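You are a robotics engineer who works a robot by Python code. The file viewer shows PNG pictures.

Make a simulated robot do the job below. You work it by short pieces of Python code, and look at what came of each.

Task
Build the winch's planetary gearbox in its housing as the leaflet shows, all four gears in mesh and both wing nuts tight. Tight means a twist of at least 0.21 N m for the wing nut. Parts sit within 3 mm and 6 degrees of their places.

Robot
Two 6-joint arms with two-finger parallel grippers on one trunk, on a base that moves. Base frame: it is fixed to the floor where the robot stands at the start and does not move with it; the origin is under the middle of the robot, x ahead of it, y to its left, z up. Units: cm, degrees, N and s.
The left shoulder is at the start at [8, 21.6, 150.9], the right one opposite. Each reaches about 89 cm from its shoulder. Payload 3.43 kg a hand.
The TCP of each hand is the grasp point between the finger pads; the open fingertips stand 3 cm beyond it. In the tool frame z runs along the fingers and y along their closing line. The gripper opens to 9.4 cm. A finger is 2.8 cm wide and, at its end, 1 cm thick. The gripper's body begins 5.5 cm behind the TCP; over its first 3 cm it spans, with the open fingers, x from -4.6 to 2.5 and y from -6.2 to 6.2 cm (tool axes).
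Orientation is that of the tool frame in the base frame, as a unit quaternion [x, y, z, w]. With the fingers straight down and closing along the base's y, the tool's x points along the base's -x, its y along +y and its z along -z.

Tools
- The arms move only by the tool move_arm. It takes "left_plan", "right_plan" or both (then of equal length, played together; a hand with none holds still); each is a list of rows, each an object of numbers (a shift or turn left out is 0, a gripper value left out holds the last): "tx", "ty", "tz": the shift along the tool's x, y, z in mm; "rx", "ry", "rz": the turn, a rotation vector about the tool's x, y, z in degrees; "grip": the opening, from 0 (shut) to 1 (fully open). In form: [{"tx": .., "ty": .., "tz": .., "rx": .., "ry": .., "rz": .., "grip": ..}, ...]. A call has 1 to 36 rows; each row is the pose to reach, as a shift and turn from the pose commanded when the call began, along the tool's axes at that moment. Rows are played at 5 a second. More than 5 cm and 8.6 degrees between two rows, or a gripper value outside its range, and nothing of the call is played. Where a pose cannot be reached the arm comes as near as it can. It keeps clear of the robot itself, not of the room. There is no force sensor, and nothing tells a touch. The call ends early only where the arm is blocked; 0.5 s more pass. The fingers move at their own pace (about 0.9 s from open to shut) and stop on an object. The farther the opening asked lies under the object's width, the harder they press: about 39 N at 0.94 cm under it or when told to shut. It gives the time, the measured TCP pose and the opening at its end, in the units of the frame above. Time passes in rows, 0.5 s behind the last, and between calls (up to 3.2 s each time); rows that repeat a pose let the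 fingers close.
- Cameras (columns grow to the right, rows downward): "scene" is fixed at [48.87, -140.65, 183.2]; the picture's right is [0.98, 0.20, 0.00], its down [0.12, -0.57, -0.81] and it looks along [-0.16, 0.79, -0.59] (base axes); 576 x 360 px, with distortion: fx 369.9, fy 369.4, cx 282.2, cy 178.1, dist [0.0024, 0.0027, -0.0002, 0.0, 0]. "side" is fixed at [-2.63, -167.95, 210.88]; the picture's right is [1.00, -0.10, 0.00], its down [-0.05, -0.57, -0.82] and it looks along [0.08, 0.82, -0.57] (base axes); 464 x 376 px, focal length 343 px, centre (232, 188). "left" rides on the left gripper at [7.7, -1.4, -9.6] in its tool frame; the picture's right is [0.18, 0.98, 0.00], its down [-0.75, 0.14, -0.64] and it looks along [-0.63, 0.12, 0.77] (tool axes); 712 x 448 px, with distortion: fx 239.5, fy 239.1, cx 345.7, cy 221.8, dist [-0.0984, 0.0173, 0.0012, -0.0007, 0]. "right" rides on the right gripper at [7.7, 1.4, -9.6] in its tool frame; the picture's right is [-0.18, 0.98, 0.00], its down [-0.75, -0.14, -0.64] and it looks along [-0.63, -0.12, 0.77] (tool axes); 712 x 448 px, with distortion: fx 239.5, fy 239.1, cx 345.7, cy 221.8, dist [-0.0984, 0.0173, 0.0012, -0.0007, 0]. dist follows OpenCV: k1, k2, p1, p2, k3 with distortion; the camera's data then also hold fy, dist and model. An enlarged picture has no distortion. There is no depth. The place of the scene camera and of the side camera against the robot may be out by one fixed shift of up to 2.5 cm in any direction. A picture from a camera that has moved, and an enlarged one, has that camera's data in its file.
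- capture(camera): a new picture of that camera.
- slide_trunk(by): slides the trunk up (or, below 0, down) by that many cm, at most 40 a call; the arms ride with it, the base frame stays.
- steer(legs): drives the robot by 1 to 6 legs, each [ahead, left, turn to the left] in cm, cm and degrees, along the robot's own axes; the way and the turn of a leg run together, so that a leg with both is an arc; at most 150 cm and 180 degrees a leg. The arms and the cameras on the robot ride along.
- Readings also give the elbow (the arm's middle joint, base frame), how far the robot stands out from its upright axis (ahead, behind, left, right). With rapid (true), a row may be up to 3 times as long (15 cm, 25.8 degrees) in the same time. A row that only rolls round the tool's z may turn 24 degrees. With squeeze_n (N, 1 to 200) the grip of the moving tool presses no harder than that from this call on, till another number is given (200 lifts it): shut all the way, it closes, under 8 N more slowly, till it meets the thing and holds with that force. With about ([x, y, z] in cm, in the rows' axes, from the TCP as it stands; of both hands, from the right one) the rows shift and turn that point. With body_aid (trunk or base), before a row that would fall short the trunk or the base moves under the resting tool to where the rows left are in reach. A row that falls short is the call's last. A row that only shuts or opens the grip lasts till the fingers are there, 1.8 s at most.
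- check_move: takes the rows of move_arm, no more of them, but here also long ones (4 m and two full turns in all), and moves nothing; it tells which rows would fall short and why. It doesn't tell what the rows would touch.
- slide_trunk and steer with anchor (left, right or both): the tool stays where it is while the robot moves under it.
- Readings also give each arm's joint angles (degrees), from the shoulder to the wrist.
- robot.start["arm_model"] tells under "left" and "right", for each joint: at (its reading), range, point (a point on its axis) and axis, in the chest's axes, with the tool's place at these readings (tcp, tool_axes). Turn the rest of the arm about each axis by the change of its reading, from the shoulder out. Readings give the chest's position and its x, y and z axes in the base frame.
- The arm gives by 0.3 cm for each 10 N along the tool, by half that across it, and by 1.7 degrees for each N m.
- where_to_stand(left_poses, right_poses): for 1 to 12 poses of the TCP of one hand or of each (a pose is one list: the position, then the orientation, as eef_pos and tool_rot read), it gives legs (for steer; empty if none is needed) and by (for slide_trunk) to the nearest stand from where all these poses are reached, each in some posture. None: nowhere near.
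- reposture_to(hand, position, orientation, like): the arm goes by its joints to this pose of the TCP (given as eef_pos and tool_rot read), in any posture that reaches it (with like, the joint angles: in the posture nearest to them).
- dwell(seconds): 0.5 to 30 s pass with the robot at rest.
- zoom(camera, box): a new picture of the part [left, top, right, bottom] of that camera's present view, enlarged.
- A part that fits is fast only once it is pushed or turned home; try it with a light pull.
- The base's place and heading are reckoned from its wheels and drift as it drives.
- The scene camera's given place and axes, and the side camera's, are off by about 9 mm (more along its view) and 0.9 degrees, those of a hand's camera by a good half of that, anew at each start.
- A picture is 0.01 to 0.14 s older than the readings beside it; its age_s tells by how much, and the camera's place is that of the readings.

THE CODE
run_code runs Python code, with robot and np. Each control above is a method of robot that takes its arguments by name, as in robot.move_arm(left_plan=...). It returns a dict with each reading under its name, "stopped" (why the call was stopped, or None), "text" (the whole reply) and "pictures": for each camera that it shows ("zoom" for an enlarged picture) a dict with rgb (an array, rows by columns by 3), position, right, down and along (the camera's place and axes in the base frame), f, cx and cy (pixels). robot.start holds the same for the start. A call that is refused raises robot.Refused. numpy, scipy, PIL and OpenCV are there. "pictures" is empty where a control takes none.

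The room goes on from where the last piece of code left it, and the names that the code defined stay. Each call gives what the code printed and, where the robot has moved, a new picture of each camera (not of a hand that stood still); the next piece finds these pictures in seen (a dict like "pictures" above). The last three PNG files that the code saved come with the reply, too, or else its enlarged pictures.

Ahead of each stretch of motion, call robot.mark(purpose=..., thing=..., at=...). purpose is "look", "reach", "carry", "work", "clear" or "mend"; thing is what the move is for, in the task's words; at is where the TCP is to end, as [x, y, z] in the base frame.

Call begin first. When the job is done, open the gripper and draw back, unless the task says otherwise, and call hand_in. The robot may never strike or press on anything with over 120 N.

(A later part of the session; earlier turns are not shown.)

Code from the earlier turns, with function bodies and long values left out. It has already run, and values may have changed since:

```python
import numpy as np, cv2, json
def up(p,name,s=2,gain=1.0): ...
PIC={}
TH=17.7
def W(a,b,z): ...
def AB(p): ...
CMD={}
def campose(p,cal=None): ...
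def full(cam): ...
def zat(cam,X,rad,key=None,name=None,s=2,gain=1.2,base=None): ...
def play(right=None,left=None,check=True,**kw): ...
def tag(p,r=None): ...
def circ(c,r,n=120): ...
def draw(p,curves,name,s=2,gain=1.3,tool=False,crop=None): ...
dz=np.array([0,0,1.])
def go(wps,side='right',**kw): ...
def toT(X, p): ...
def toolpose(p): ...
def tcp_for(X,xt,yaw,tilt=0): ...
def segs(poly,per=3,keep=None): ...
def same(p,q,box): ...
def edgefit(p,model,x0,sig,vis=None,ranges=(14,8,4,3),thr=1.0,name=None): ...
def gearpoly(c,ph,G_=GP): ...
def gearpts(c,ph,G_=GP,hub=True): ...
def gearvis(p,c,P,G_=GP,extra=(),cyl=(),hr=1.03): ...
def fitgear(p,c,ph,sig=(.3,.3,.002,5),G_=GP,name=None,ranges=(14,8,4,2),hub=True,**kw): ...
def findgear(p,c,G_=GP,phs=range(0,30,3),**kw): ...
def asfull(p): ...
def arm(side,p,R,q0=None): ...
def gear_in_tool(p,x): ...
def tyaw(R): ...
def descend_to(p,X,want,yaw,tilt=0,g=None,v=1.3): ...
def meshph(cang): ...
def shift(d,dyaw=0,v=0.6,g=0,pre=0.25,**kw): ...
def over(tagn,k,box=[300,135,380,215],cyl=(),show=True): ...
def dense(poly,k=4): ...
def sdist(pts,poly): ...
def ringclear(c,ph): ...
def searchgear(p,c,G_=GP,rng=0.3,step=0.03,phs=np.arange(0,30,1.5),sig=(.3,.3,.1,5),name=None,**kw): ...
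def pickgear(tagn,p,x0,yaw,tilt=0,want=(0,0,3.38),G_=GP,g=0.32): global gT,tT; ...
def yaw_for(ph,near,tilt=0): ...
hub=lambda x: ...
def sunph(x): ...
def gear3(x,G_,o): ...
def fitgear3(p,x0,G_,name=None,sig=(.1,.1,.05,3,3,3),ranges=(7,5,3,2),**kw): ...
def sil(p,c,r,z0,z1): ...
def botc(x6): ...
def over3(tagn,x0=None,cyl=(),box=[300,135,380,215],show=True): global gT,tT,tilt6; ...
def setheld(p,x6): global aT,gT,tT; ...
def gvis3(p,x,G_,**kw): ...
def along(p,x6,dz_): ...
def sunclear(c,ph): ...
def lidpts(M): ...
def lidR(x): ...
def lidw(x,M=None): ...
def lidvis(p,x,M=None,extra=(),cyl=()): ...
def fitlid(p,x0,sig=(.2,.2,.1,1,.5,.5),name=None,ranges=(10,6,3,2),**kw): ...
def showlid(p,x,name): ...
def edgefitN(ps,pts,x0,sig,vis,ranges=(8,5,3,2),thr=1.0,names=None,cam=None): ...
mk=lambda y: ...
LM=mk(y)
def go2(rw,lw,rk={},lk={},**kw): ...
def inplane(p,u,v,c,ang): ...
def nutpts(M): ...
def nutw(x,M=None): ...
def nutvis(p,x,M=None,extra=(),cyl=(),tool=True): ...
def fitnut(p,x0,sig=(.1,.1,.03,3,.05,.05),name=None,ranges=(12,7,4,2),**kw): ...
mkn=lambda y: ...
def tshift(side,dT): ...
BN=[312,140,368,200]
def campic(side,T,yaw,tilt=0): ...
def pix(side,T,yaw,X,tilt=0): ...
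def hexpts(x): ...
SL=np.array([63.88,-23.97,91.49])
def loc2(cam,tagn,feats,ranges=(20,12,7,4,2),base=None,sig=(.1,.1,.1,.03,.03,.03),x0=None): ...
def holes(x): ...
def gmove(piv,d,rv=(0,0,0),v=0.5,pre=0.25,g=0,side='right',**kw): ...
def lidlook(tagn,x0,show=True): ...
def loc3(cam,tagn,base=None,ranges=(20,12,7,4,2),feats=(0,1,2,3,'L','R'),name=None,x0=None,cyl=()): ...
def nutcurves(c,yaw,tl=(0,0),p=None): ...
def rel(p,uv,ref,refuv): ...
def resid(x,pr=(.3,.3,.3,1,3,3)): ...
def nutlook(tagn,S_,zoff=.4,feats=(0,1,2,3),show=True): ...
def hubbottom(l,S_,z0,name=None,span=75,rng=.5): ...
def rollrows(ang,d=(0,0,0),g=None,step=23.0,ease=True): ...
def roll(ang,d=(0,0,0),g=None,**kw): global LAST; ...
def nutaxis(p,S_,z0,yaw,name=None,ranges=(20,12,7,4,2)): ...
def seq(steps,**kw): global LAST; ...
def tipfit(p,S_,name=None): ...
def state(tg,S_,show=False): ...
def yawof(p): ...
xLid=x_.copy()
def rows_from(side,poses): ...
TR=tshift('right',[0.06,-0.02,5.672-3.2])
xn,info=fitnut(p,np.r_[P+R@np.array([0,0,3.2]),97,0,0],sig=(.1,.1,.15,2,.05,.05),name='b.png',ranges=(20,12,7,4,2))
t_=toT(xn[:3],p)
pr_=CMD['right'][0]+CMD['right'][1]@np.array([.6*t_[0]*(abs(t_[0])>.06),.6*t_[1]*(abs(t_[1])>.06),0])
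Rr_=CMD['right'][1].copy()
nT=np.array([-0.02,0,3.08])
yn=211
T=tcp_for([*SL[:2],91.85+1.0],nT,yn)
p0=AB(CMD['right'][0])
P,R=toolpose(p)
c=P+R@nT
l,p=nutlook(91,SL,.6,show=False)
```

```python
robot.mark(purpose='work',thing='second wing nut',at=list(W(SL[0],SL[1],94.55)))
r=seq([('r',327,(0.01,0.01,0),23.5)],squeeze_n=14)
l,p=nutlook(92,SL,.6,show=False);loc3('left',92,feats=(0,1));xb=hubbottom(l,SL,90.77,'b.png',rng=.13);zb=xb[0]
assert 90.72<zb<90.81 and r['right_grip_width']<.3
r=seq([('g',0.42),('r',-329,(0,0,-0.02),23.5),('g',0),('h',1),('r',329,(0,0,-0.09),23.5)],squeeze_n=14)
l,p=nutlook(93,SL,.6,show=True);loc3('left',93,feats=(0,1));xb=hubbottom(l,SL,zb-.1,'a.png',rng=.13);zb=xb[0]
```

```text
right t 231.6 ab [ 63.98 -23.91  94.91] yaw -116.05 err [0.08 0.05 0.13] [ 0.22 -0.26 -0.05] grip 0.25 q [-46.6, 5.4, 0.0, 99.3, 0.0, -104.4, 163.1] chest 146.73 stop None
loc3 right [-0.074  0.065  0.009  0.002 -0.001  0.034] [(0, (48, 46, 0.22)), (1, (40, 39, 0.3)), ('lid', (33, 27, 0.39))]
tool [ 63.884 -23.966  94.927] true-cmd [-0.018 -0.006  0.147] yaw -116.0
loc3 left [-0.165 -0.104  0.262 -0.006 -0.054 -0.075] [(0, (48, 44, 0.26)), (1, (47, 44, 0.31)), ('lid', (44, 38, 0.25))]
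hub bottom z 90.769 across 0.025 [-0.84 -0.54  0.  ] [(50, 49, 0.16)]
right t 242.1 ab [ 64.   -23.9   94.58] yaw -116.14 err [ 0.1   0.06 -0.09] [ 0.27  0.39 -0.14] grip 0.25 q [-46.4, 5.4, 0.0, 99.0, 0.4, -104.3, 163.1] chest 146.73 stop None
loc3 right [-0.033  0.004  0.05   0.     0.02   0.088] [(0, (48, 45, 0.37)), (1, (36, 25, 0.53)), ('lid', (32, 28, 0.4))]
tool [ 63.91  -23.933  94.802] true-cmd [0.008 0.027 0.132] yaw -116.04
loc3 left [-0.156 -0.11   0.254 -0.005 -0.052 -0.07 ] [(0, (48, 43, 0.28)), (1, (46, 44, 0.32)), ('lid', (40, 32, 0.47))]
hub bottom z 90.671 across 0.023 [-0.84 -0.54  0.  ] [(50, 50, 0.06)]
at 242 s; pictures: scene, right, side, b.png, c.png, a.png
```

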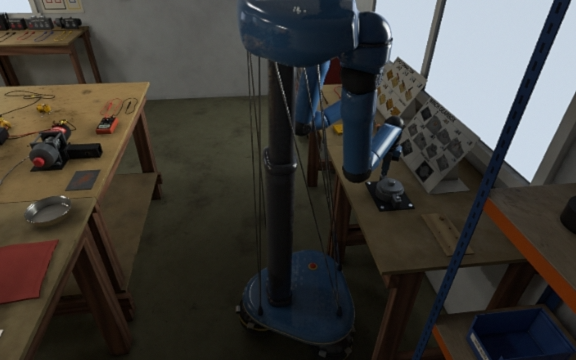

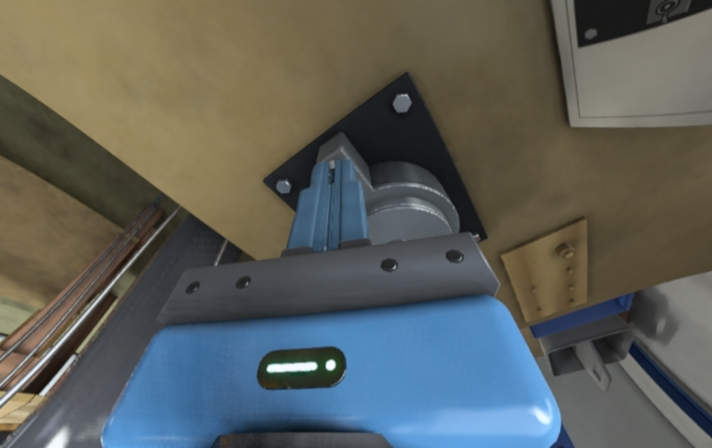

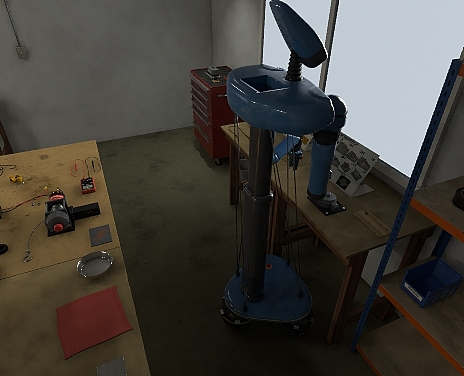

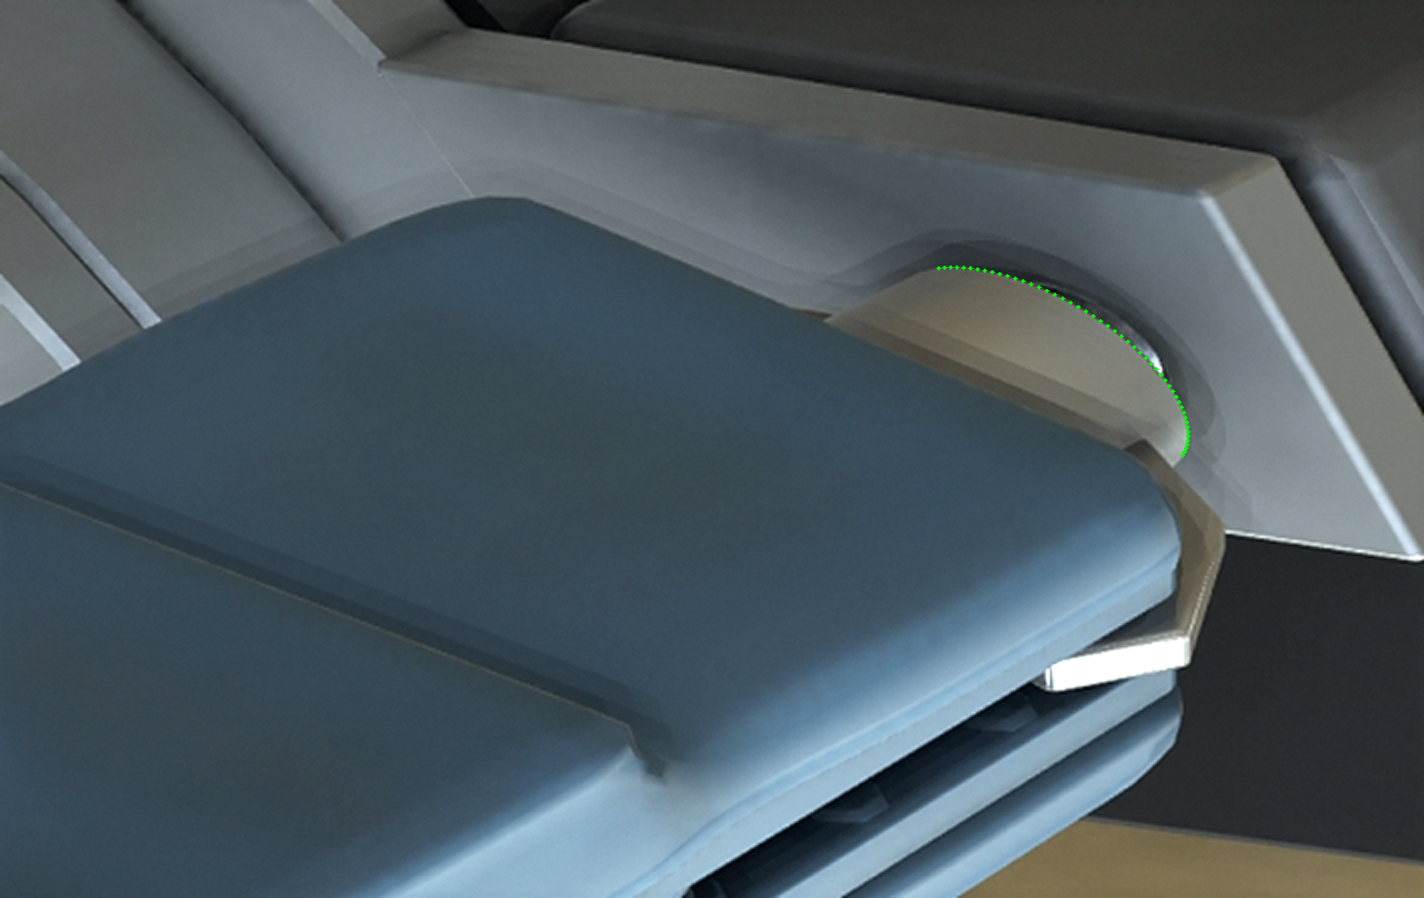

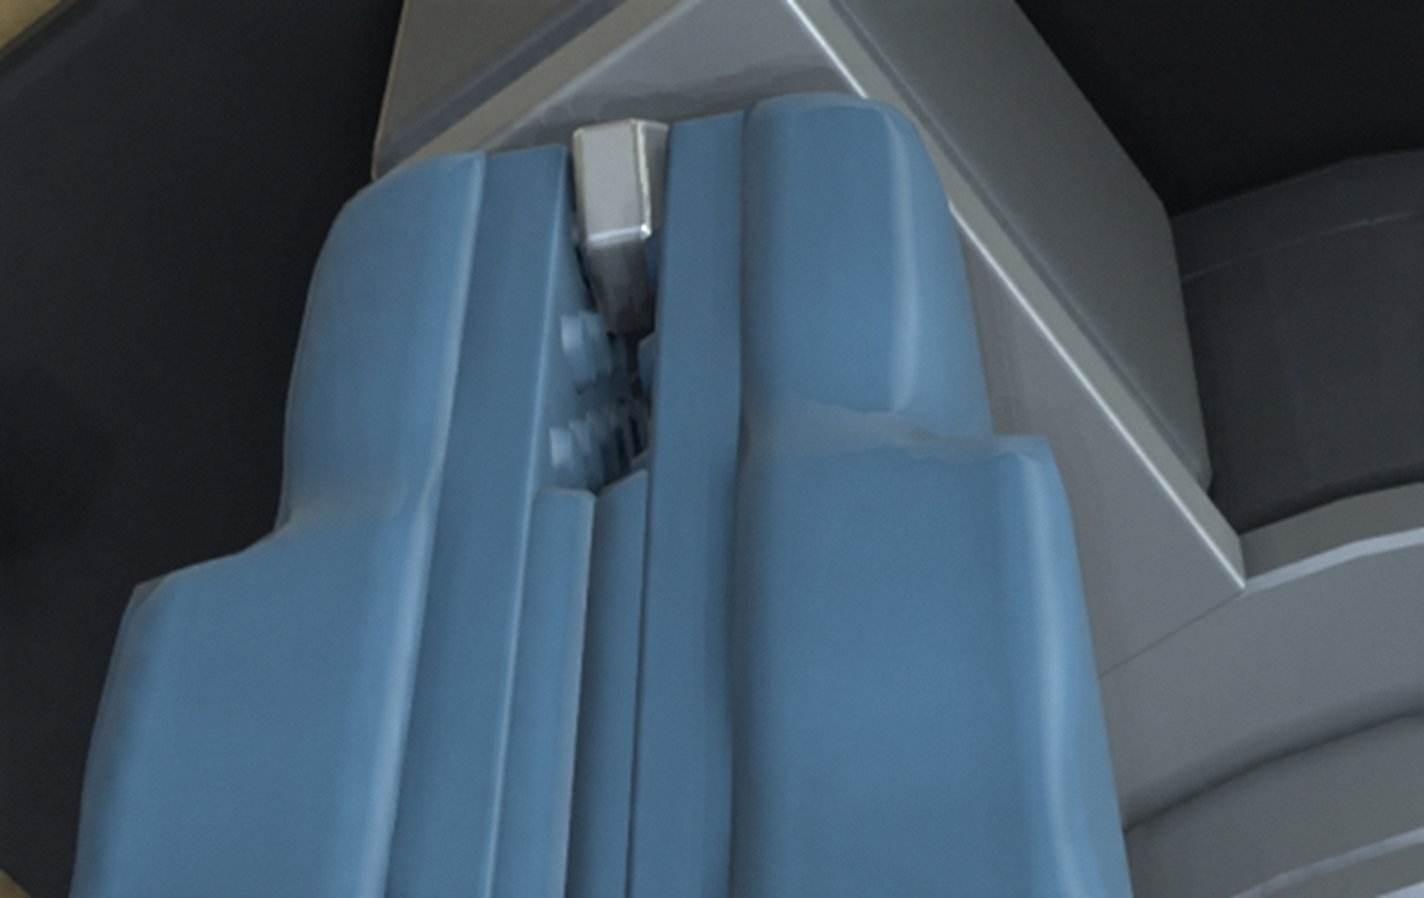

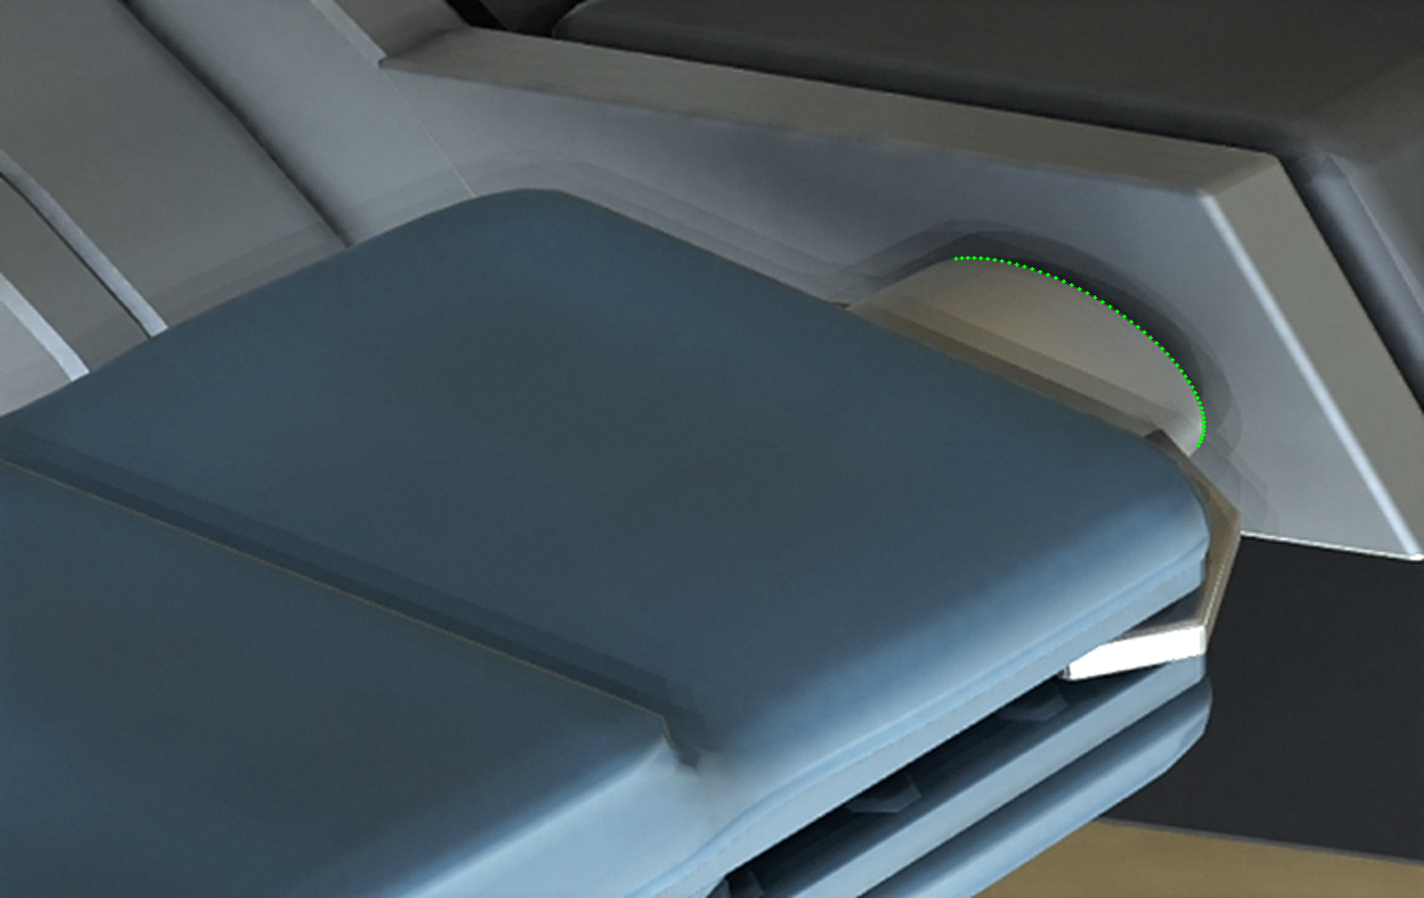

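```python
r=seq([('g',0.42),('r',-329,(-0.01,-0.01,-0.02),23.5),('g',0),('h',1),('r',209,(0,0,-0.05),23.5)],squeeze_n=10)
p=state(94,SL);k=0
while r['right_grip_width']<0.34 and k<3:
    k+=1;r=seq([('r',40,(0,0,-0.01),23.5)]);p=state('94_%d'%k,SL)
fl=full('left');l=tag(zat('left',SL+dz*.6,2.6,'L95_s',base=fl));loc2('left',95,[0,1],base=fl,x0=np.array([-0.156,-0.11,0.254,-0.005,-0.052,-0.07]),ranges=(8,4,2),sig=(.02,.02,.02,.005,.005,.005));xb=hubbottom(l,SL,90.58,'a.png',rng=.1)
```

```text
right t 251.5 ab [ 63.81 -23.95  94.72] yaw 3.98 err [-0.08  0.02  0.12] [-0.02  0.11 -0.02] grip 0.24 q [-46.6, 5.3, 0.0, 99.0, 0.1, -104.4, 43.1] chest 146.71 stop None
  grip 0.24 q7 43.1 yaw err -0.02
right t 252.4 ab [ 63.8  -23.9   94.81] yaw -36.12 err [-0.09  0.07  0.22] [ 0.04  0.23 -0.12] grip 0.24 q [-46.5, 5.5, 0.0, 98.8, 0.3, -104.4, 83.3] chest 146.71 stop None
  grip 0.24 q7 83.3 yaw err -0.12
right t 253.5 ab [ 63.85 -23.88  94.79] yaw -76.27 err [-0.04  0.09  0.21] [ 0.41  0.03 -0.27] grip 0.24 q [-46.5, 5.3, 0.0, 99.0, 0.3, -104.1, 123.3] chest 146.71 stop None
  grip 0.24 q7 123.3 yaw err -0.27
right t 254.4 ab [ 63.82 -23.88  94.66] yaw -115.97 err [-0.07  0.09  0.09] [0.58 0.2  0.02] grip 0.24 q [-46.3, 5.3, 0.0, 99.1, 0.5, -104.0, 162.9] chest 146.8 stop None
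  grip 0.24 q7 162.9 yaw err 0.02
loc2 left [-0.155 -0.112  0.256 -0.005 -0.054 -0.072] [(48, 43, 0.27), (47, 45, 0.29)]
hub bottom z 90.571 across 0.021 [-0.84 -0.54  0.  ] [(50, 50, 0.03)]
at 254 s; pictures: scene, side, a.png
```

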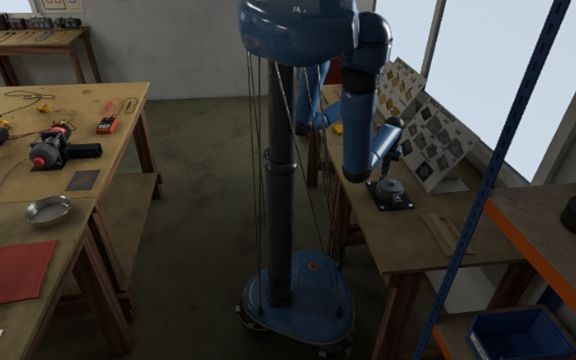

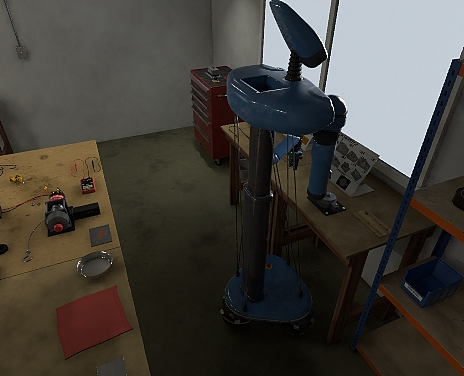

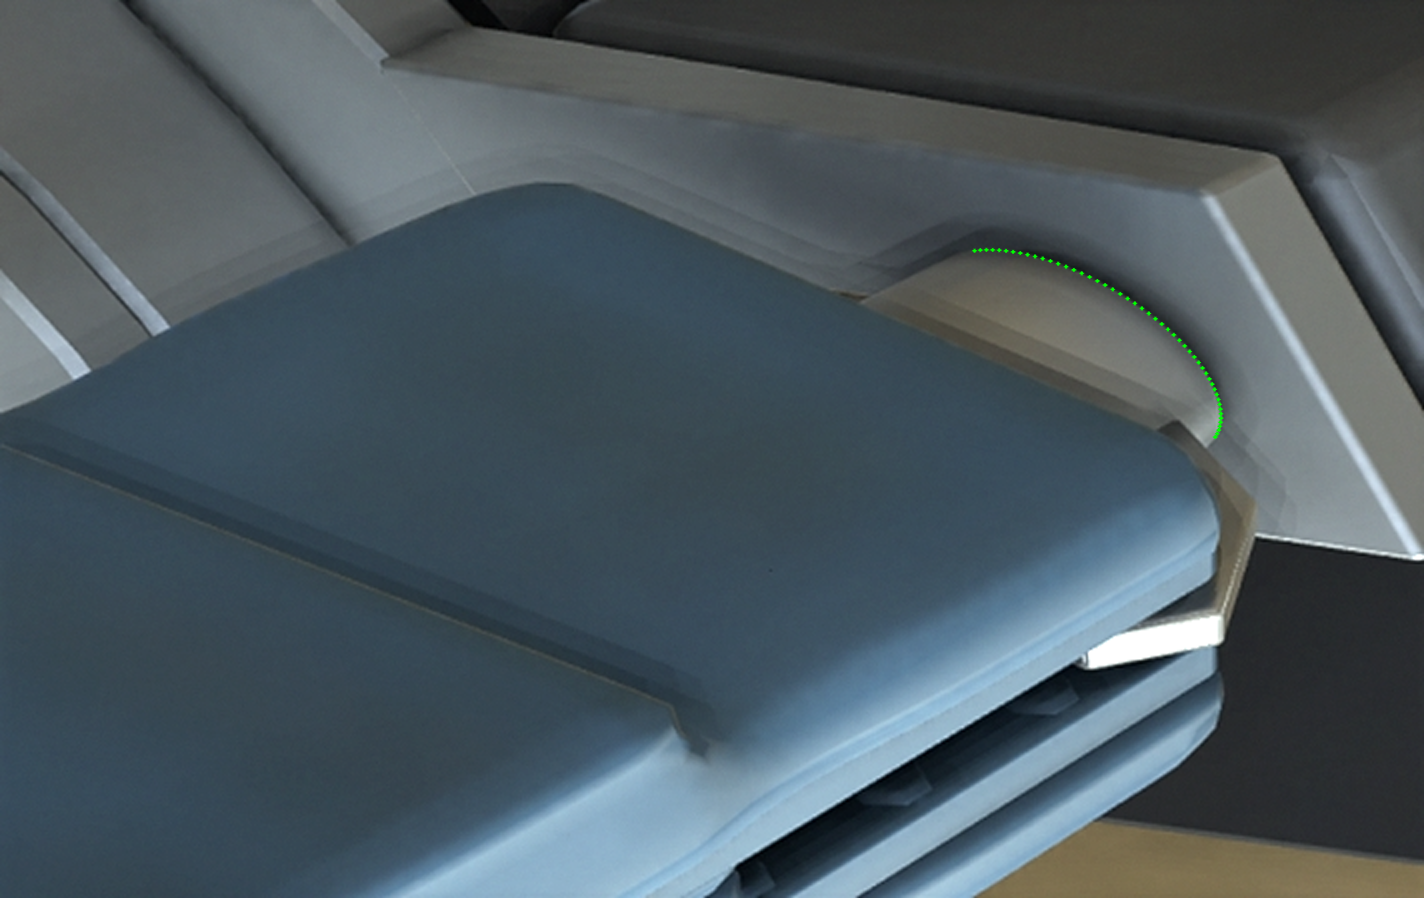

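```python
X0L=np.array([-0.156,-0.11,0.254,-0.005,-0.052,-0.07])
def leftlook(tg,z0,name='a.png'):
    fl=full('left');l=tag(zat('left',SL+dz*.6,2.6,'L%s_s'%tg,base=fl));e=tag(zat('left',SL+[0,-1,-1],3.5,'L%s_e'%tg,base=fl));loc2('left',tg,[0,1],base=fl,x0=X0L,ranges=(10,5,2),sig=(.05,.05,.05,.005,.005,.005))
    pl=np.array([[-5.7,LM['w'],0],[-LM['L'],LM['w'],0],[-LM['L'],-LM['w'],0],[-5.7,-LM['w'],0]]);P_,T_=segs(pl,20);R_=lidR(xLid);P_=P_@R_.T+xLid[:3];T_=T_@R_.T
    ok=(P_[:,0]<63)|(P_[:,1]>-22.9);wgt=(P_[:,1]+37.7)/13.75
    y,info=edgefitN([e],lambda y:(P_+dz*y[0]*wgt[:,None],T_),[EAR[-1]],[.1],lambda p,y:ok,ranges=(8,4,2));EAR.append(y[0]);print('  ear moved by',y.round(3),info)
    return hubbottom(l,SL,z0,name,rng=.08)
EAR=[0.0];leftlook(96,90.57,None)
r=seq([('g',0.42),('r',-329,(0,0,-0.01),23.5),('g',0),('h',1),('r',69,(0,0,-0.02),23.5)],squeeze_n=10)
p=state(97,SL);k=0;xb=leftlook(97,90.54)
for a_ in (90,170):
    if r['right_grip_width']>0.3: break
    k+=1;r=seq([('r',a_,(0,0,-0.02),23.5)]);p=state('97_%d'%k,SL);xb=leftlook('97_%d'%k,xb[0]-a_/3600)
    if k==1 and r['right_grip_width']>0.27: break
```

```text
loc2 left [-0.154 -0.114  0.255 -0.005 -0.054 -0.072] [(48, 43, 0.27), (47, 45, 0.29)]
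  ear moved by [-0.01] [(32, 30, 0.02)]
hub bottom z 90.571 across 0.021 [-0.84 -0.54  0.  ] [(50, 50, 0.04)]
right t 262.6 ab [ 63.83 -24.    94.62] yaw 144.11 err [-0.06 -0.03  0.08] [ 0.21 -0.15  0.11] grip 0.24 q [-46.6, 5.3, 0.0, 98.9, -0.1, -104.0, -97.0] chest 146.8 stop None
  grip 0.24 q7 -97.0 yaw err 0.11
loc2 left [-0.146 -0.113  0.252 -0.005 -0.054 -0.072] [(48, 44, 0.48), (48, 45, 0.26)]
  ear moved by [-0.023] [(34, 32, 0.05)]
hub bottom z 90.498 across 0.031 [-0.84 -0.54  0.  ] [(45, 37, 0.15)]
right t 264.1 ab [ 63.78 -24.02  94.6 ] yaw 53.91 err [-0.12 -0.05  0.08] [ 0.41  0.02 -0.09] grip 0.24 q [-46.5, 5.2, 0.0, 99.0, 0.2, -104.0, -6.8] chest 146.8 stop None
  grip 0.24 q7 -6.8 yaw err -0.09
loc2 left [-0.141 -0.109  0.249 -0.005 -0.054 -0.072] [(48, 43, 0.38), (47, 45, 0.27)]
  ear moved by [-0.051] [(35, 34, 0.04)]
hub bottom z 90.517 across 0.021 [-0.84 -0.54  0.  ] [(50, 50, 0.08)]
right t 266.4 ab [ 63.84 -23.98  94.59] yaw -115.73 err [-0.05 -0.01  0.09] [ 0.15 -0.17  0.27] grip 0.27 q [-46.6, 5.1, 0.0, 99.0, 0.1, -103.8, 162.9] chest 146.79 stop None
  grip 0.27 q7 162.9 yaw err 0.27
loc2 left [-0.077 -0.187  0.093 -0.005 -0.051 -0.07 ] [(27, 16, 0.51), (22, 15, 0.64)]
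  ear moved by [0.058] [(31, 25, 0.19)]
hub bottom z 90.562 across 0.115 [-0.84 -0.54  0.  ] [(45, 42, 0.27)]
at 266 s; pictures: scene, side, a.png
```

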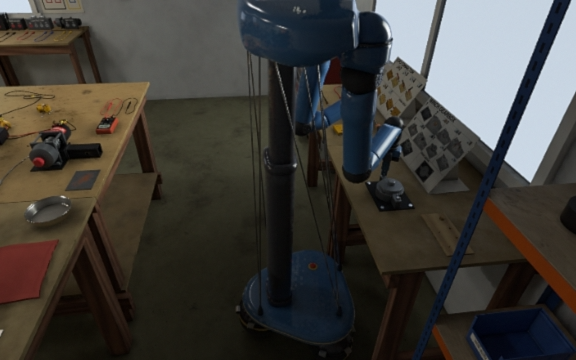

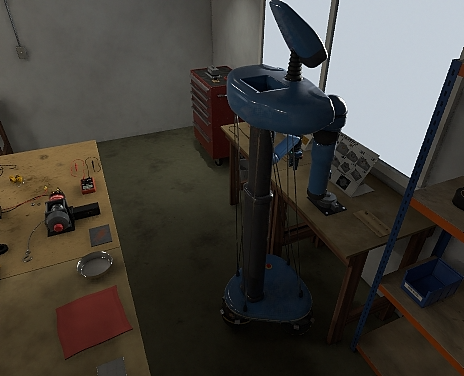

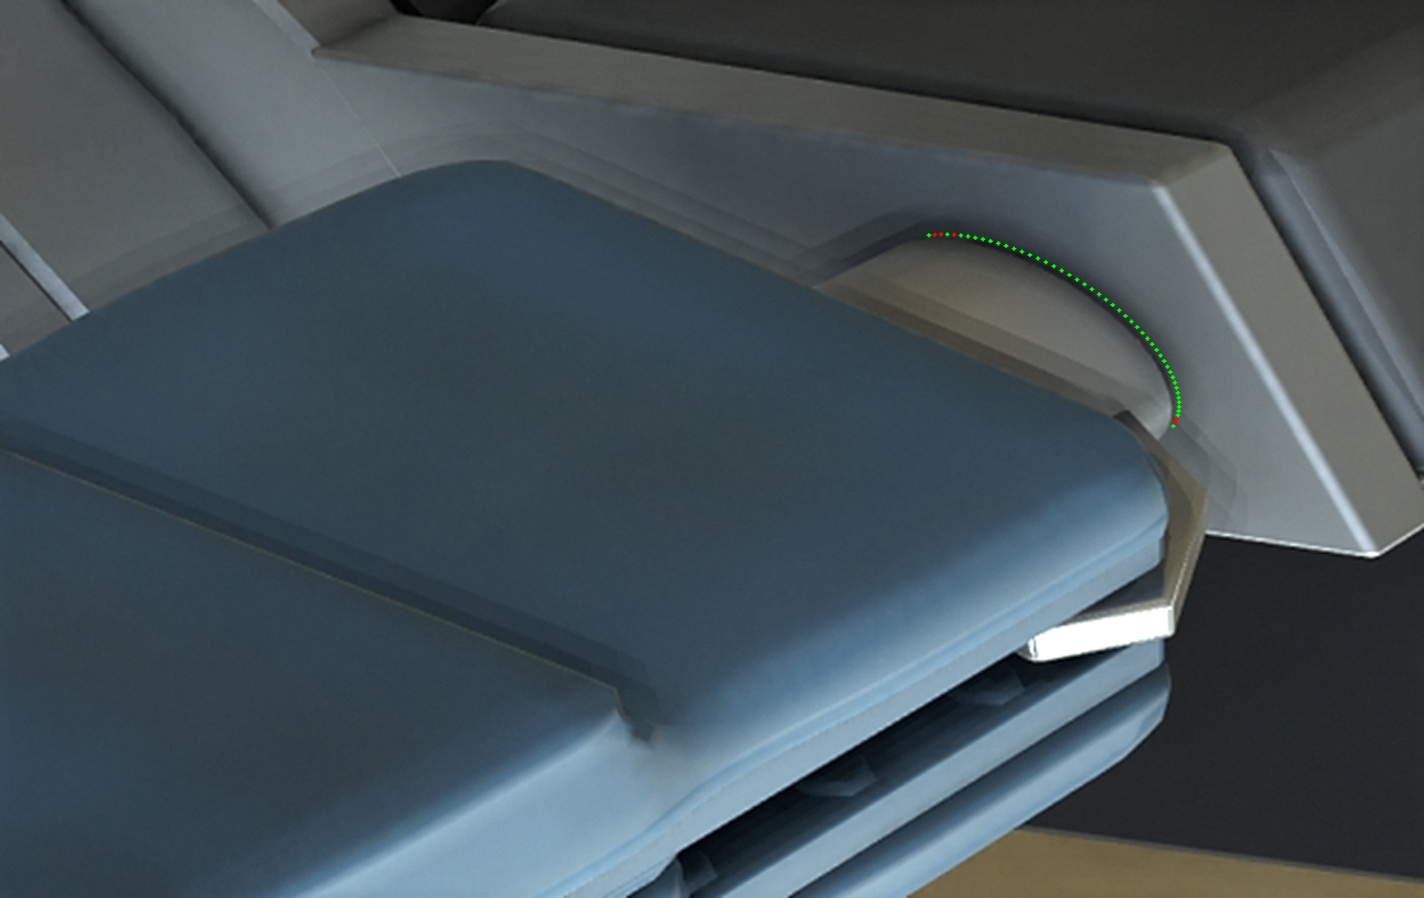

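```python
def leftlook(tg,z0,name='a.png',rng=.05):
    global X0L
    fl=full('left');l=tag(zat('left',SL+dz*.6,2.6,'L%s_s'%tg,base=fl));e=tag(zat('left',SL+[0,-1,-1],3.5,'L%s_e'%tg,base=fl))
    p0_={k:v for k,v in fl.items() if k not in('dp','dr')};o_now=campose(p0_)[0]
    x0=np.r_[OL-o_now,0,0,0];X0L=loc2('left',tg,[0,1],base=fl,x0=x0,ranges=(25,14,8,4,2),sig=(.08,.08,.08,.1,.1,.1))
    pl=np.array([[-5.7,LM['w'],0],[-LM['L'],LM['w'],0],[-LM['L'],-LM['w'],0],[-5.7,-LM['w'],0]]);P_,T_=segs(pl,20);R_=lidR(xLid);P_=P_@R_.T+xLid[:3];T_=T_@R_.T
    ok=(P_[:,0]<63)|(P_[:,1]>-22.9);wgt=(P_[:,1]+37.7)/13.75
    y,info=edgefitN([e],lambda y:(P_+dz*y[0]*wgt[:,None],T_),[z0-90.57],[.1],lambda p,y:ok,ranges=(8,4,2));print('  ear moved by',y.round(3),info)
    return hubbottom(l,SL,z0,name,rng=rng)
OL=campose(PIC['L97_1_s'])[0];print(OL,campose(PIC['L97_2_s'])[0])
xb=leftlook(98,90.47)
xLid_=xLid.copy();l,p=nutlook(99,SL,.6,show=False);up(p,'c.png',2,1.4)
```

```text
[ 50.267  -2.888 108.544] [ 50.299  -2.902 108.587]
loc2 left [-0.065 -0.089  0.025  0.079 -0.138 -0.097] [(48, 41, 0.27), (48, 46, 0.27)]
  ear moved by [-0.094] [(33, 31, 0.07)]
hub bottom z 90.474 across 0.022 [-0.84 -0.54  0.  ] [(50, 50, 0.17)]
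loc3 right [-0.035  0.007  0.043 -0.002  0.024  0.084] [(0, (48, 45, 0.32)), (1, (36, 24, 0.47)), ('lid', (32, 18, 0.97))]
tool [ 63.86  -23.956  94.625] true-cmd [-0.032  0.014  0.125] yaw -115.76
at 266 s; pictures: a.png, c.png
```

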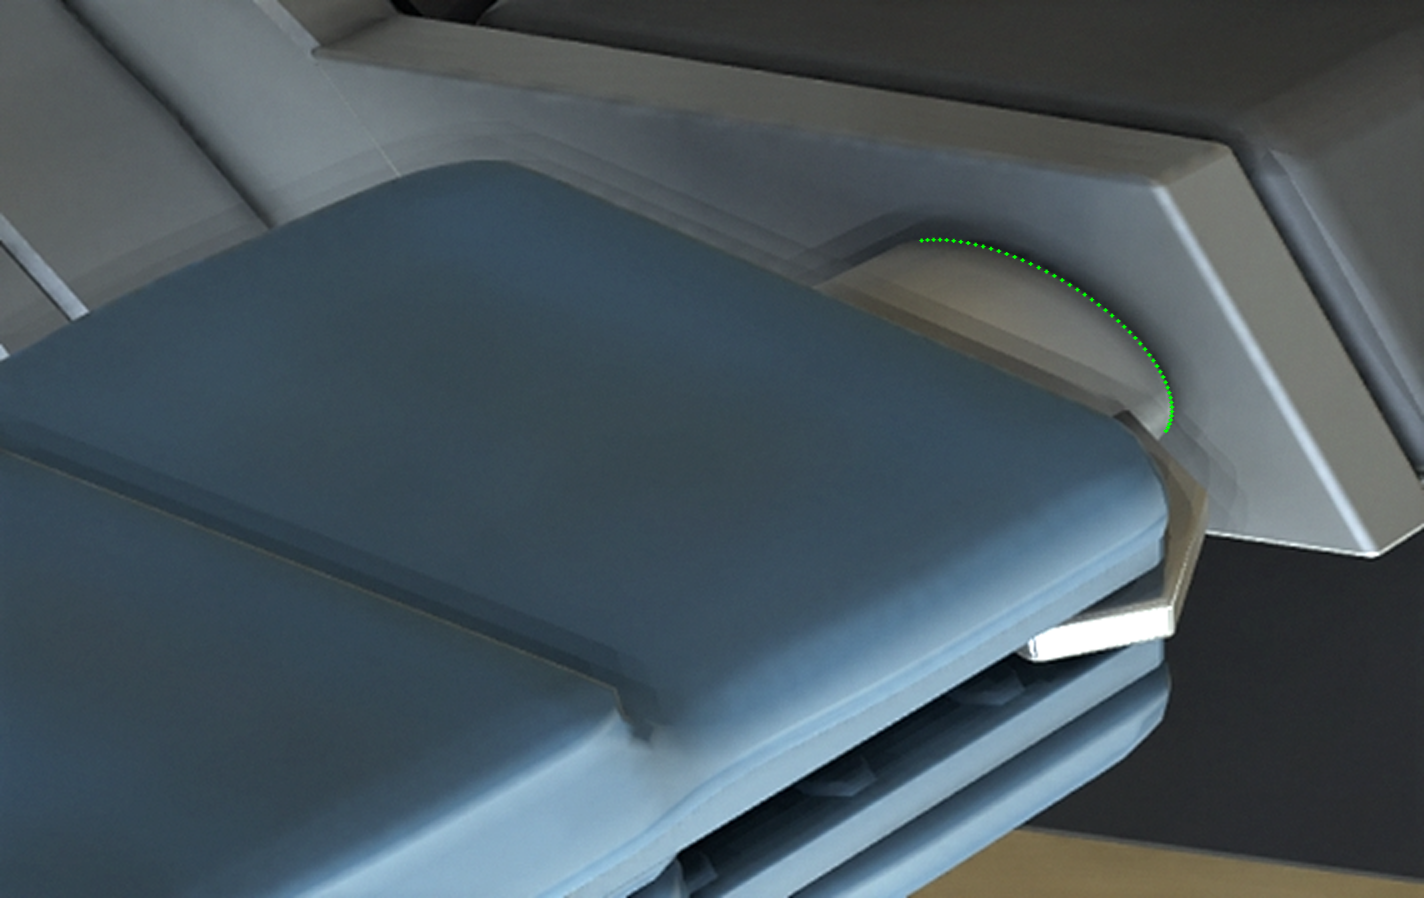

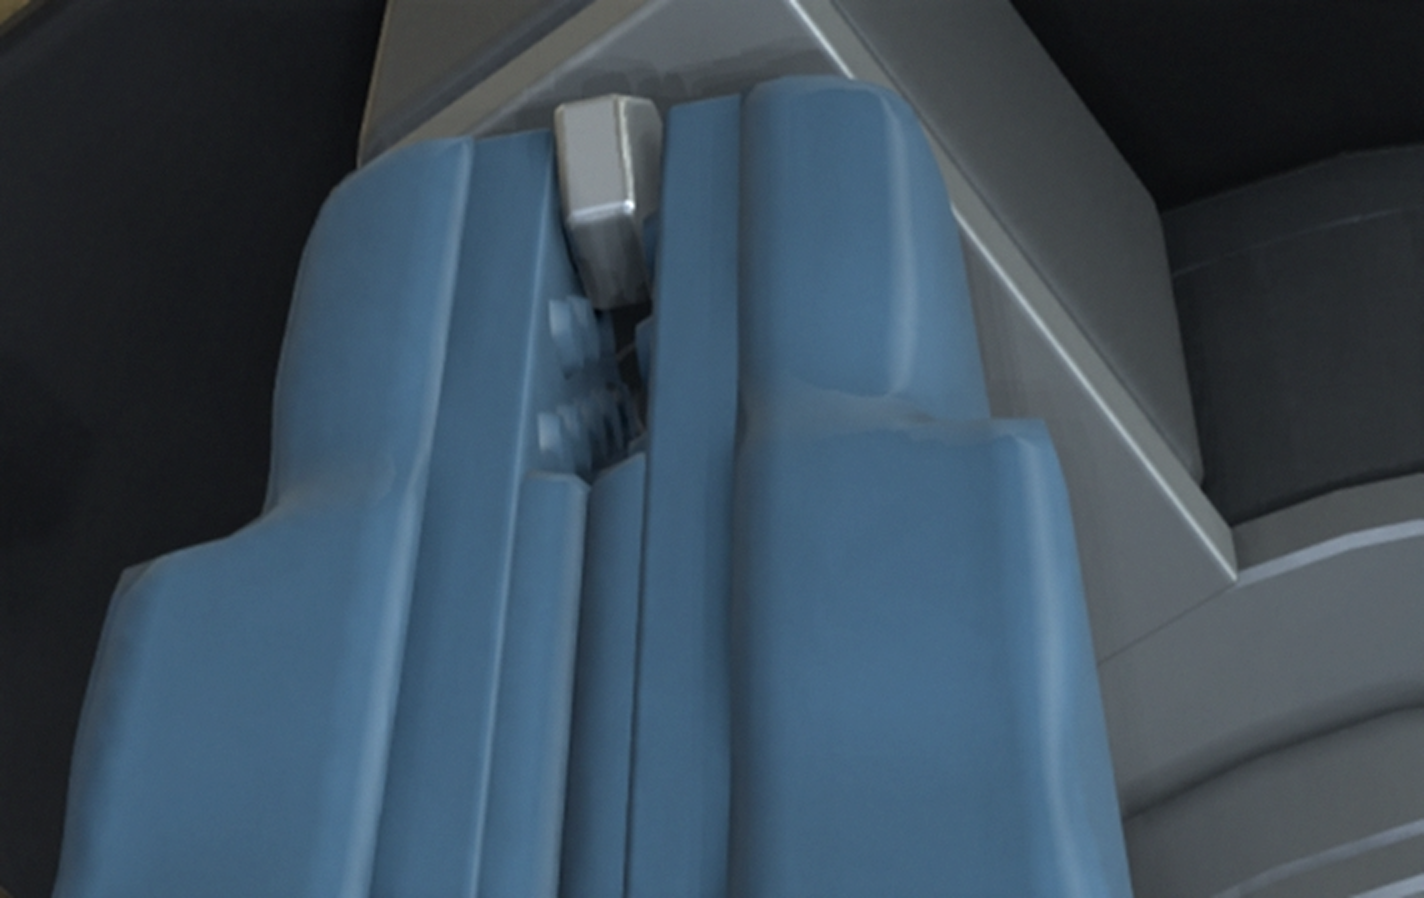

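```python
r=seq([('g',0.42),('r',-179,(0,0,-0.02),23.5),('g',0),('h',1),('r',60,(0,0,-0.01),23.5)],squeeze_n=11)
p=state(100,SL);tot=60;k=0
while r['right_grip_width']<0.55 and tot<179:
    a_=min(40 if r['right_grip_width']<0.32 else 16,179-tot);k+=1;tot+=a_
    r=seq([('r',a_,(0,0,0),23.5)]);p=state('100_%d'%k,SL)
print('turned',tot)
xb=leftlook(101,90.474-tot/3600);l,p=nutlook(102,SL,.6,show=False);up(p,'c.png',2,1.4);print('deflection',(yawof(p)-(np.degrees(np.arctan2(-CMD['right'][1][1,0],-CMD['right'][1][0,0]))-TH)+180)%360-180)
```

```text
right t 273.1 ab [ 64.08 -23.97  94.49] yaw 3.86 err [0.18 0.   0.02] [ 0.47 -0.03  0.86] grip 1.54 q [-46.3, 5.2, 0.0, 98.9, 0.3, -103.7, 43.0] chest 146.79 stop None
  grip 1.54 q7 43.0 yaw err 0.86
turned 60
loc2 left [-0.06  -0.086  0.023  0.063 -0.135 -0.092] [(48, 44, 0.3), (48, 46, 0.25)]
  ear moved by [-0.104] [(32, 28, 0.05)]
hub bottom z 90.462 across 0.024 [-0.84 -0.54  0.  ] [(49, 45, 0.13)]
loc3 right [ 0.076 -0.053  0.001  0.011 -0.     0.106] [(1, (46, 28, 0.81)), (2, (47, 42, 0.29)), ('lid', (165, 157, 0.25))]
tool [ 64.048 -23.994  94.517] true-cmd [ 0.156 -0.024  0.047] yaw 3.89
deflection 0.8911719775309734
at 273 s; pictures: scene, right, side, a.png, c.png
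```

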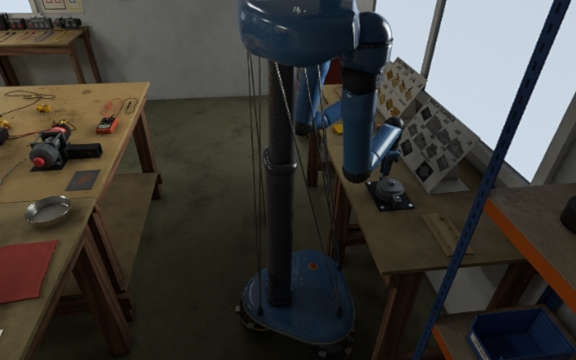

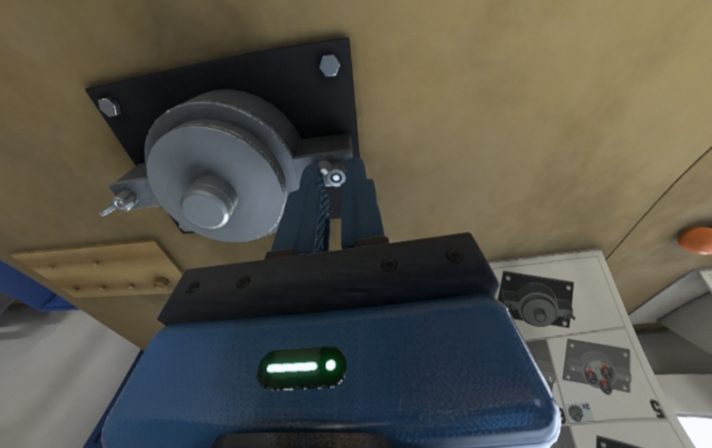

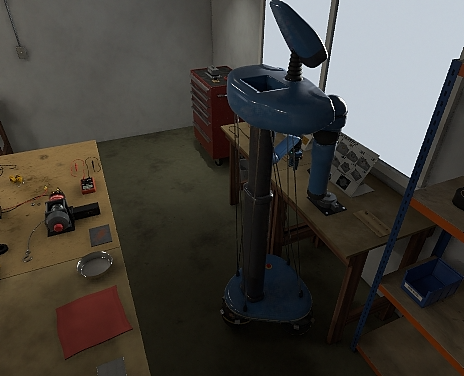

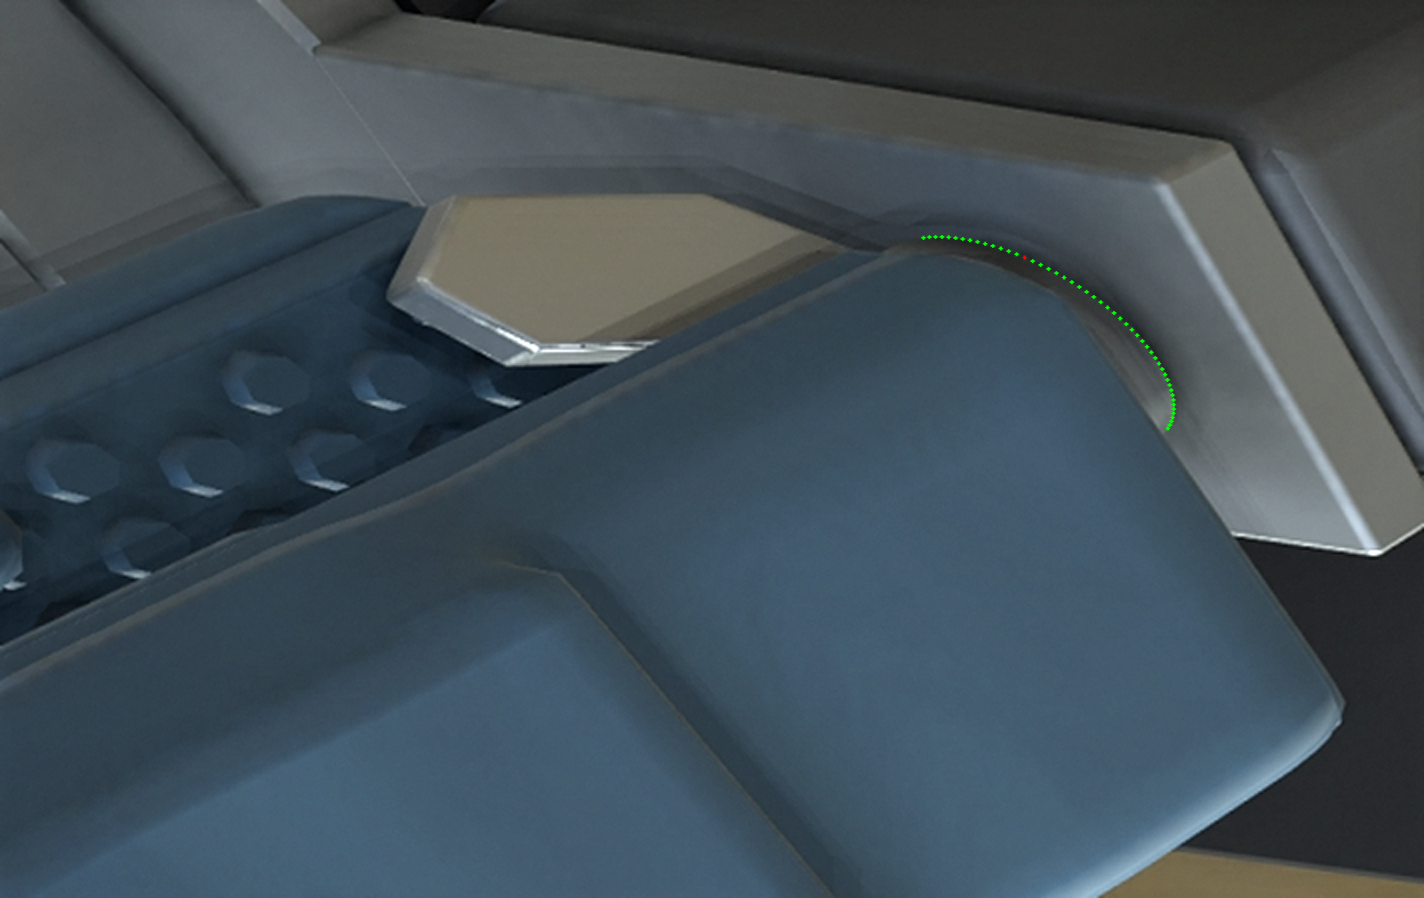

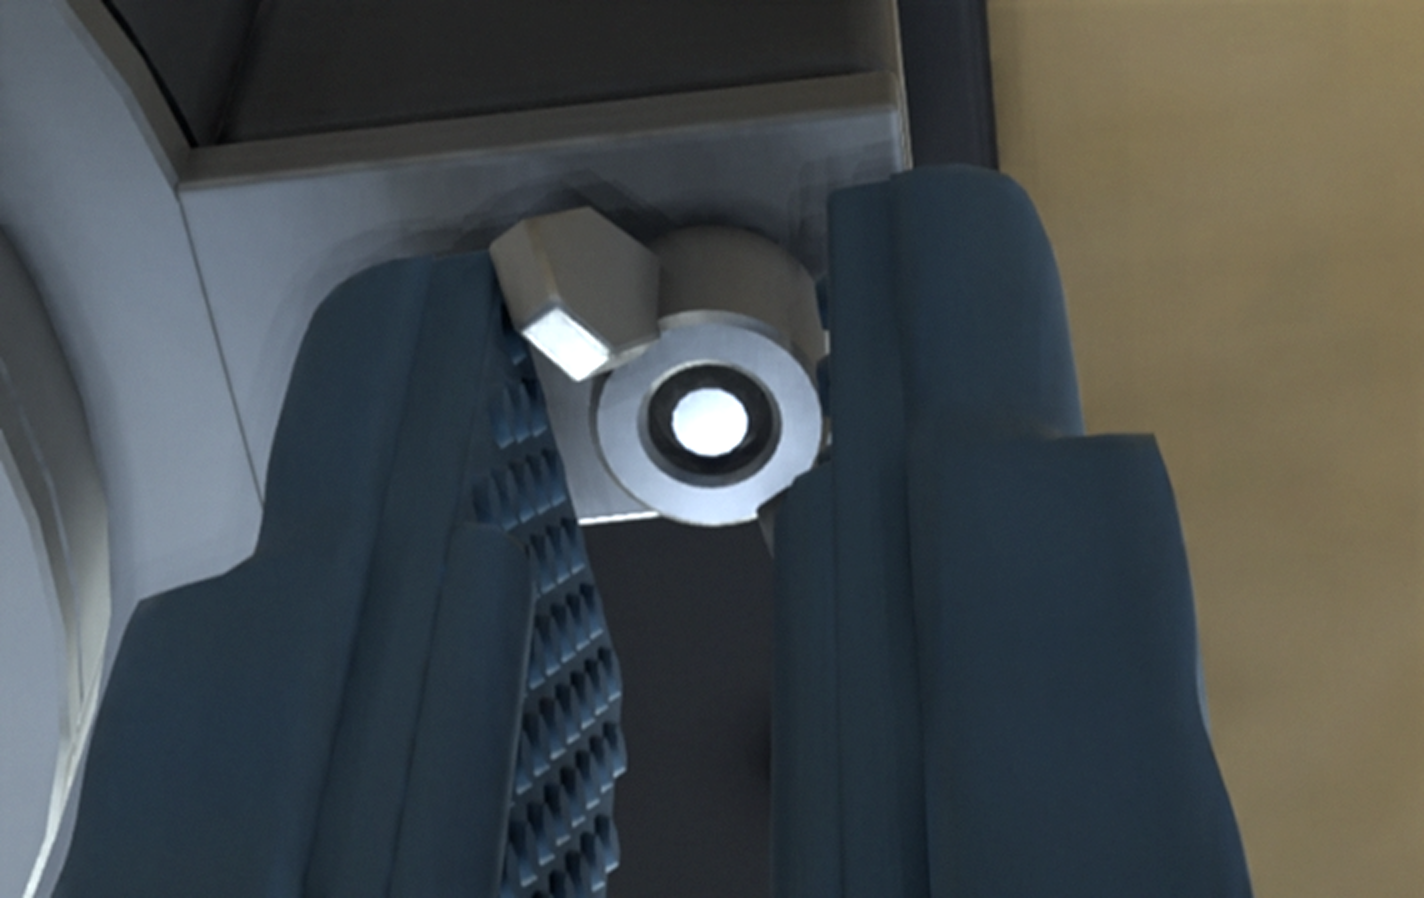

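```python
robot.mark(purpose='clear',thing='second wing nut',at=[float(x) for x in W(56,-45,98.5)])
seq([('g',0.36),('h',2)])
l,p=nutlook(103,SL,.6,show=True)
print('yaw loaded',yawof(PIC['R102_s']),'free',yawof(p))
```

```text
right t 274.0 ab [ 64.04 -24.01  94.52] yaw 2.69 err [ 0.15 -0.04  0.05] [ 0.45  0.08 -0.31] grip 3.35 q [-46.3, 5.2, 0.0, 99.0, 0.3, -103.7, 44.2] chest 146.8 stop None
loc3 right [ 0.03   0.017 -0.057  0.083 -0.04  -0.001] [(0, (32, 32, 0.38)), (1, (45, 32, 0.48)), (2, (48, 44, 0.72)), ('lid', (169, 154, 0.29))]
tool [ 64.019 -24.012  94.523] true-cmd [ 0.126 -0.043  0.053] yaw 2.6
yaw loaded 3.891171977530979 free 2.601839266120066
at 274 s; pictures: scene, right, side, a.png, c.png
```

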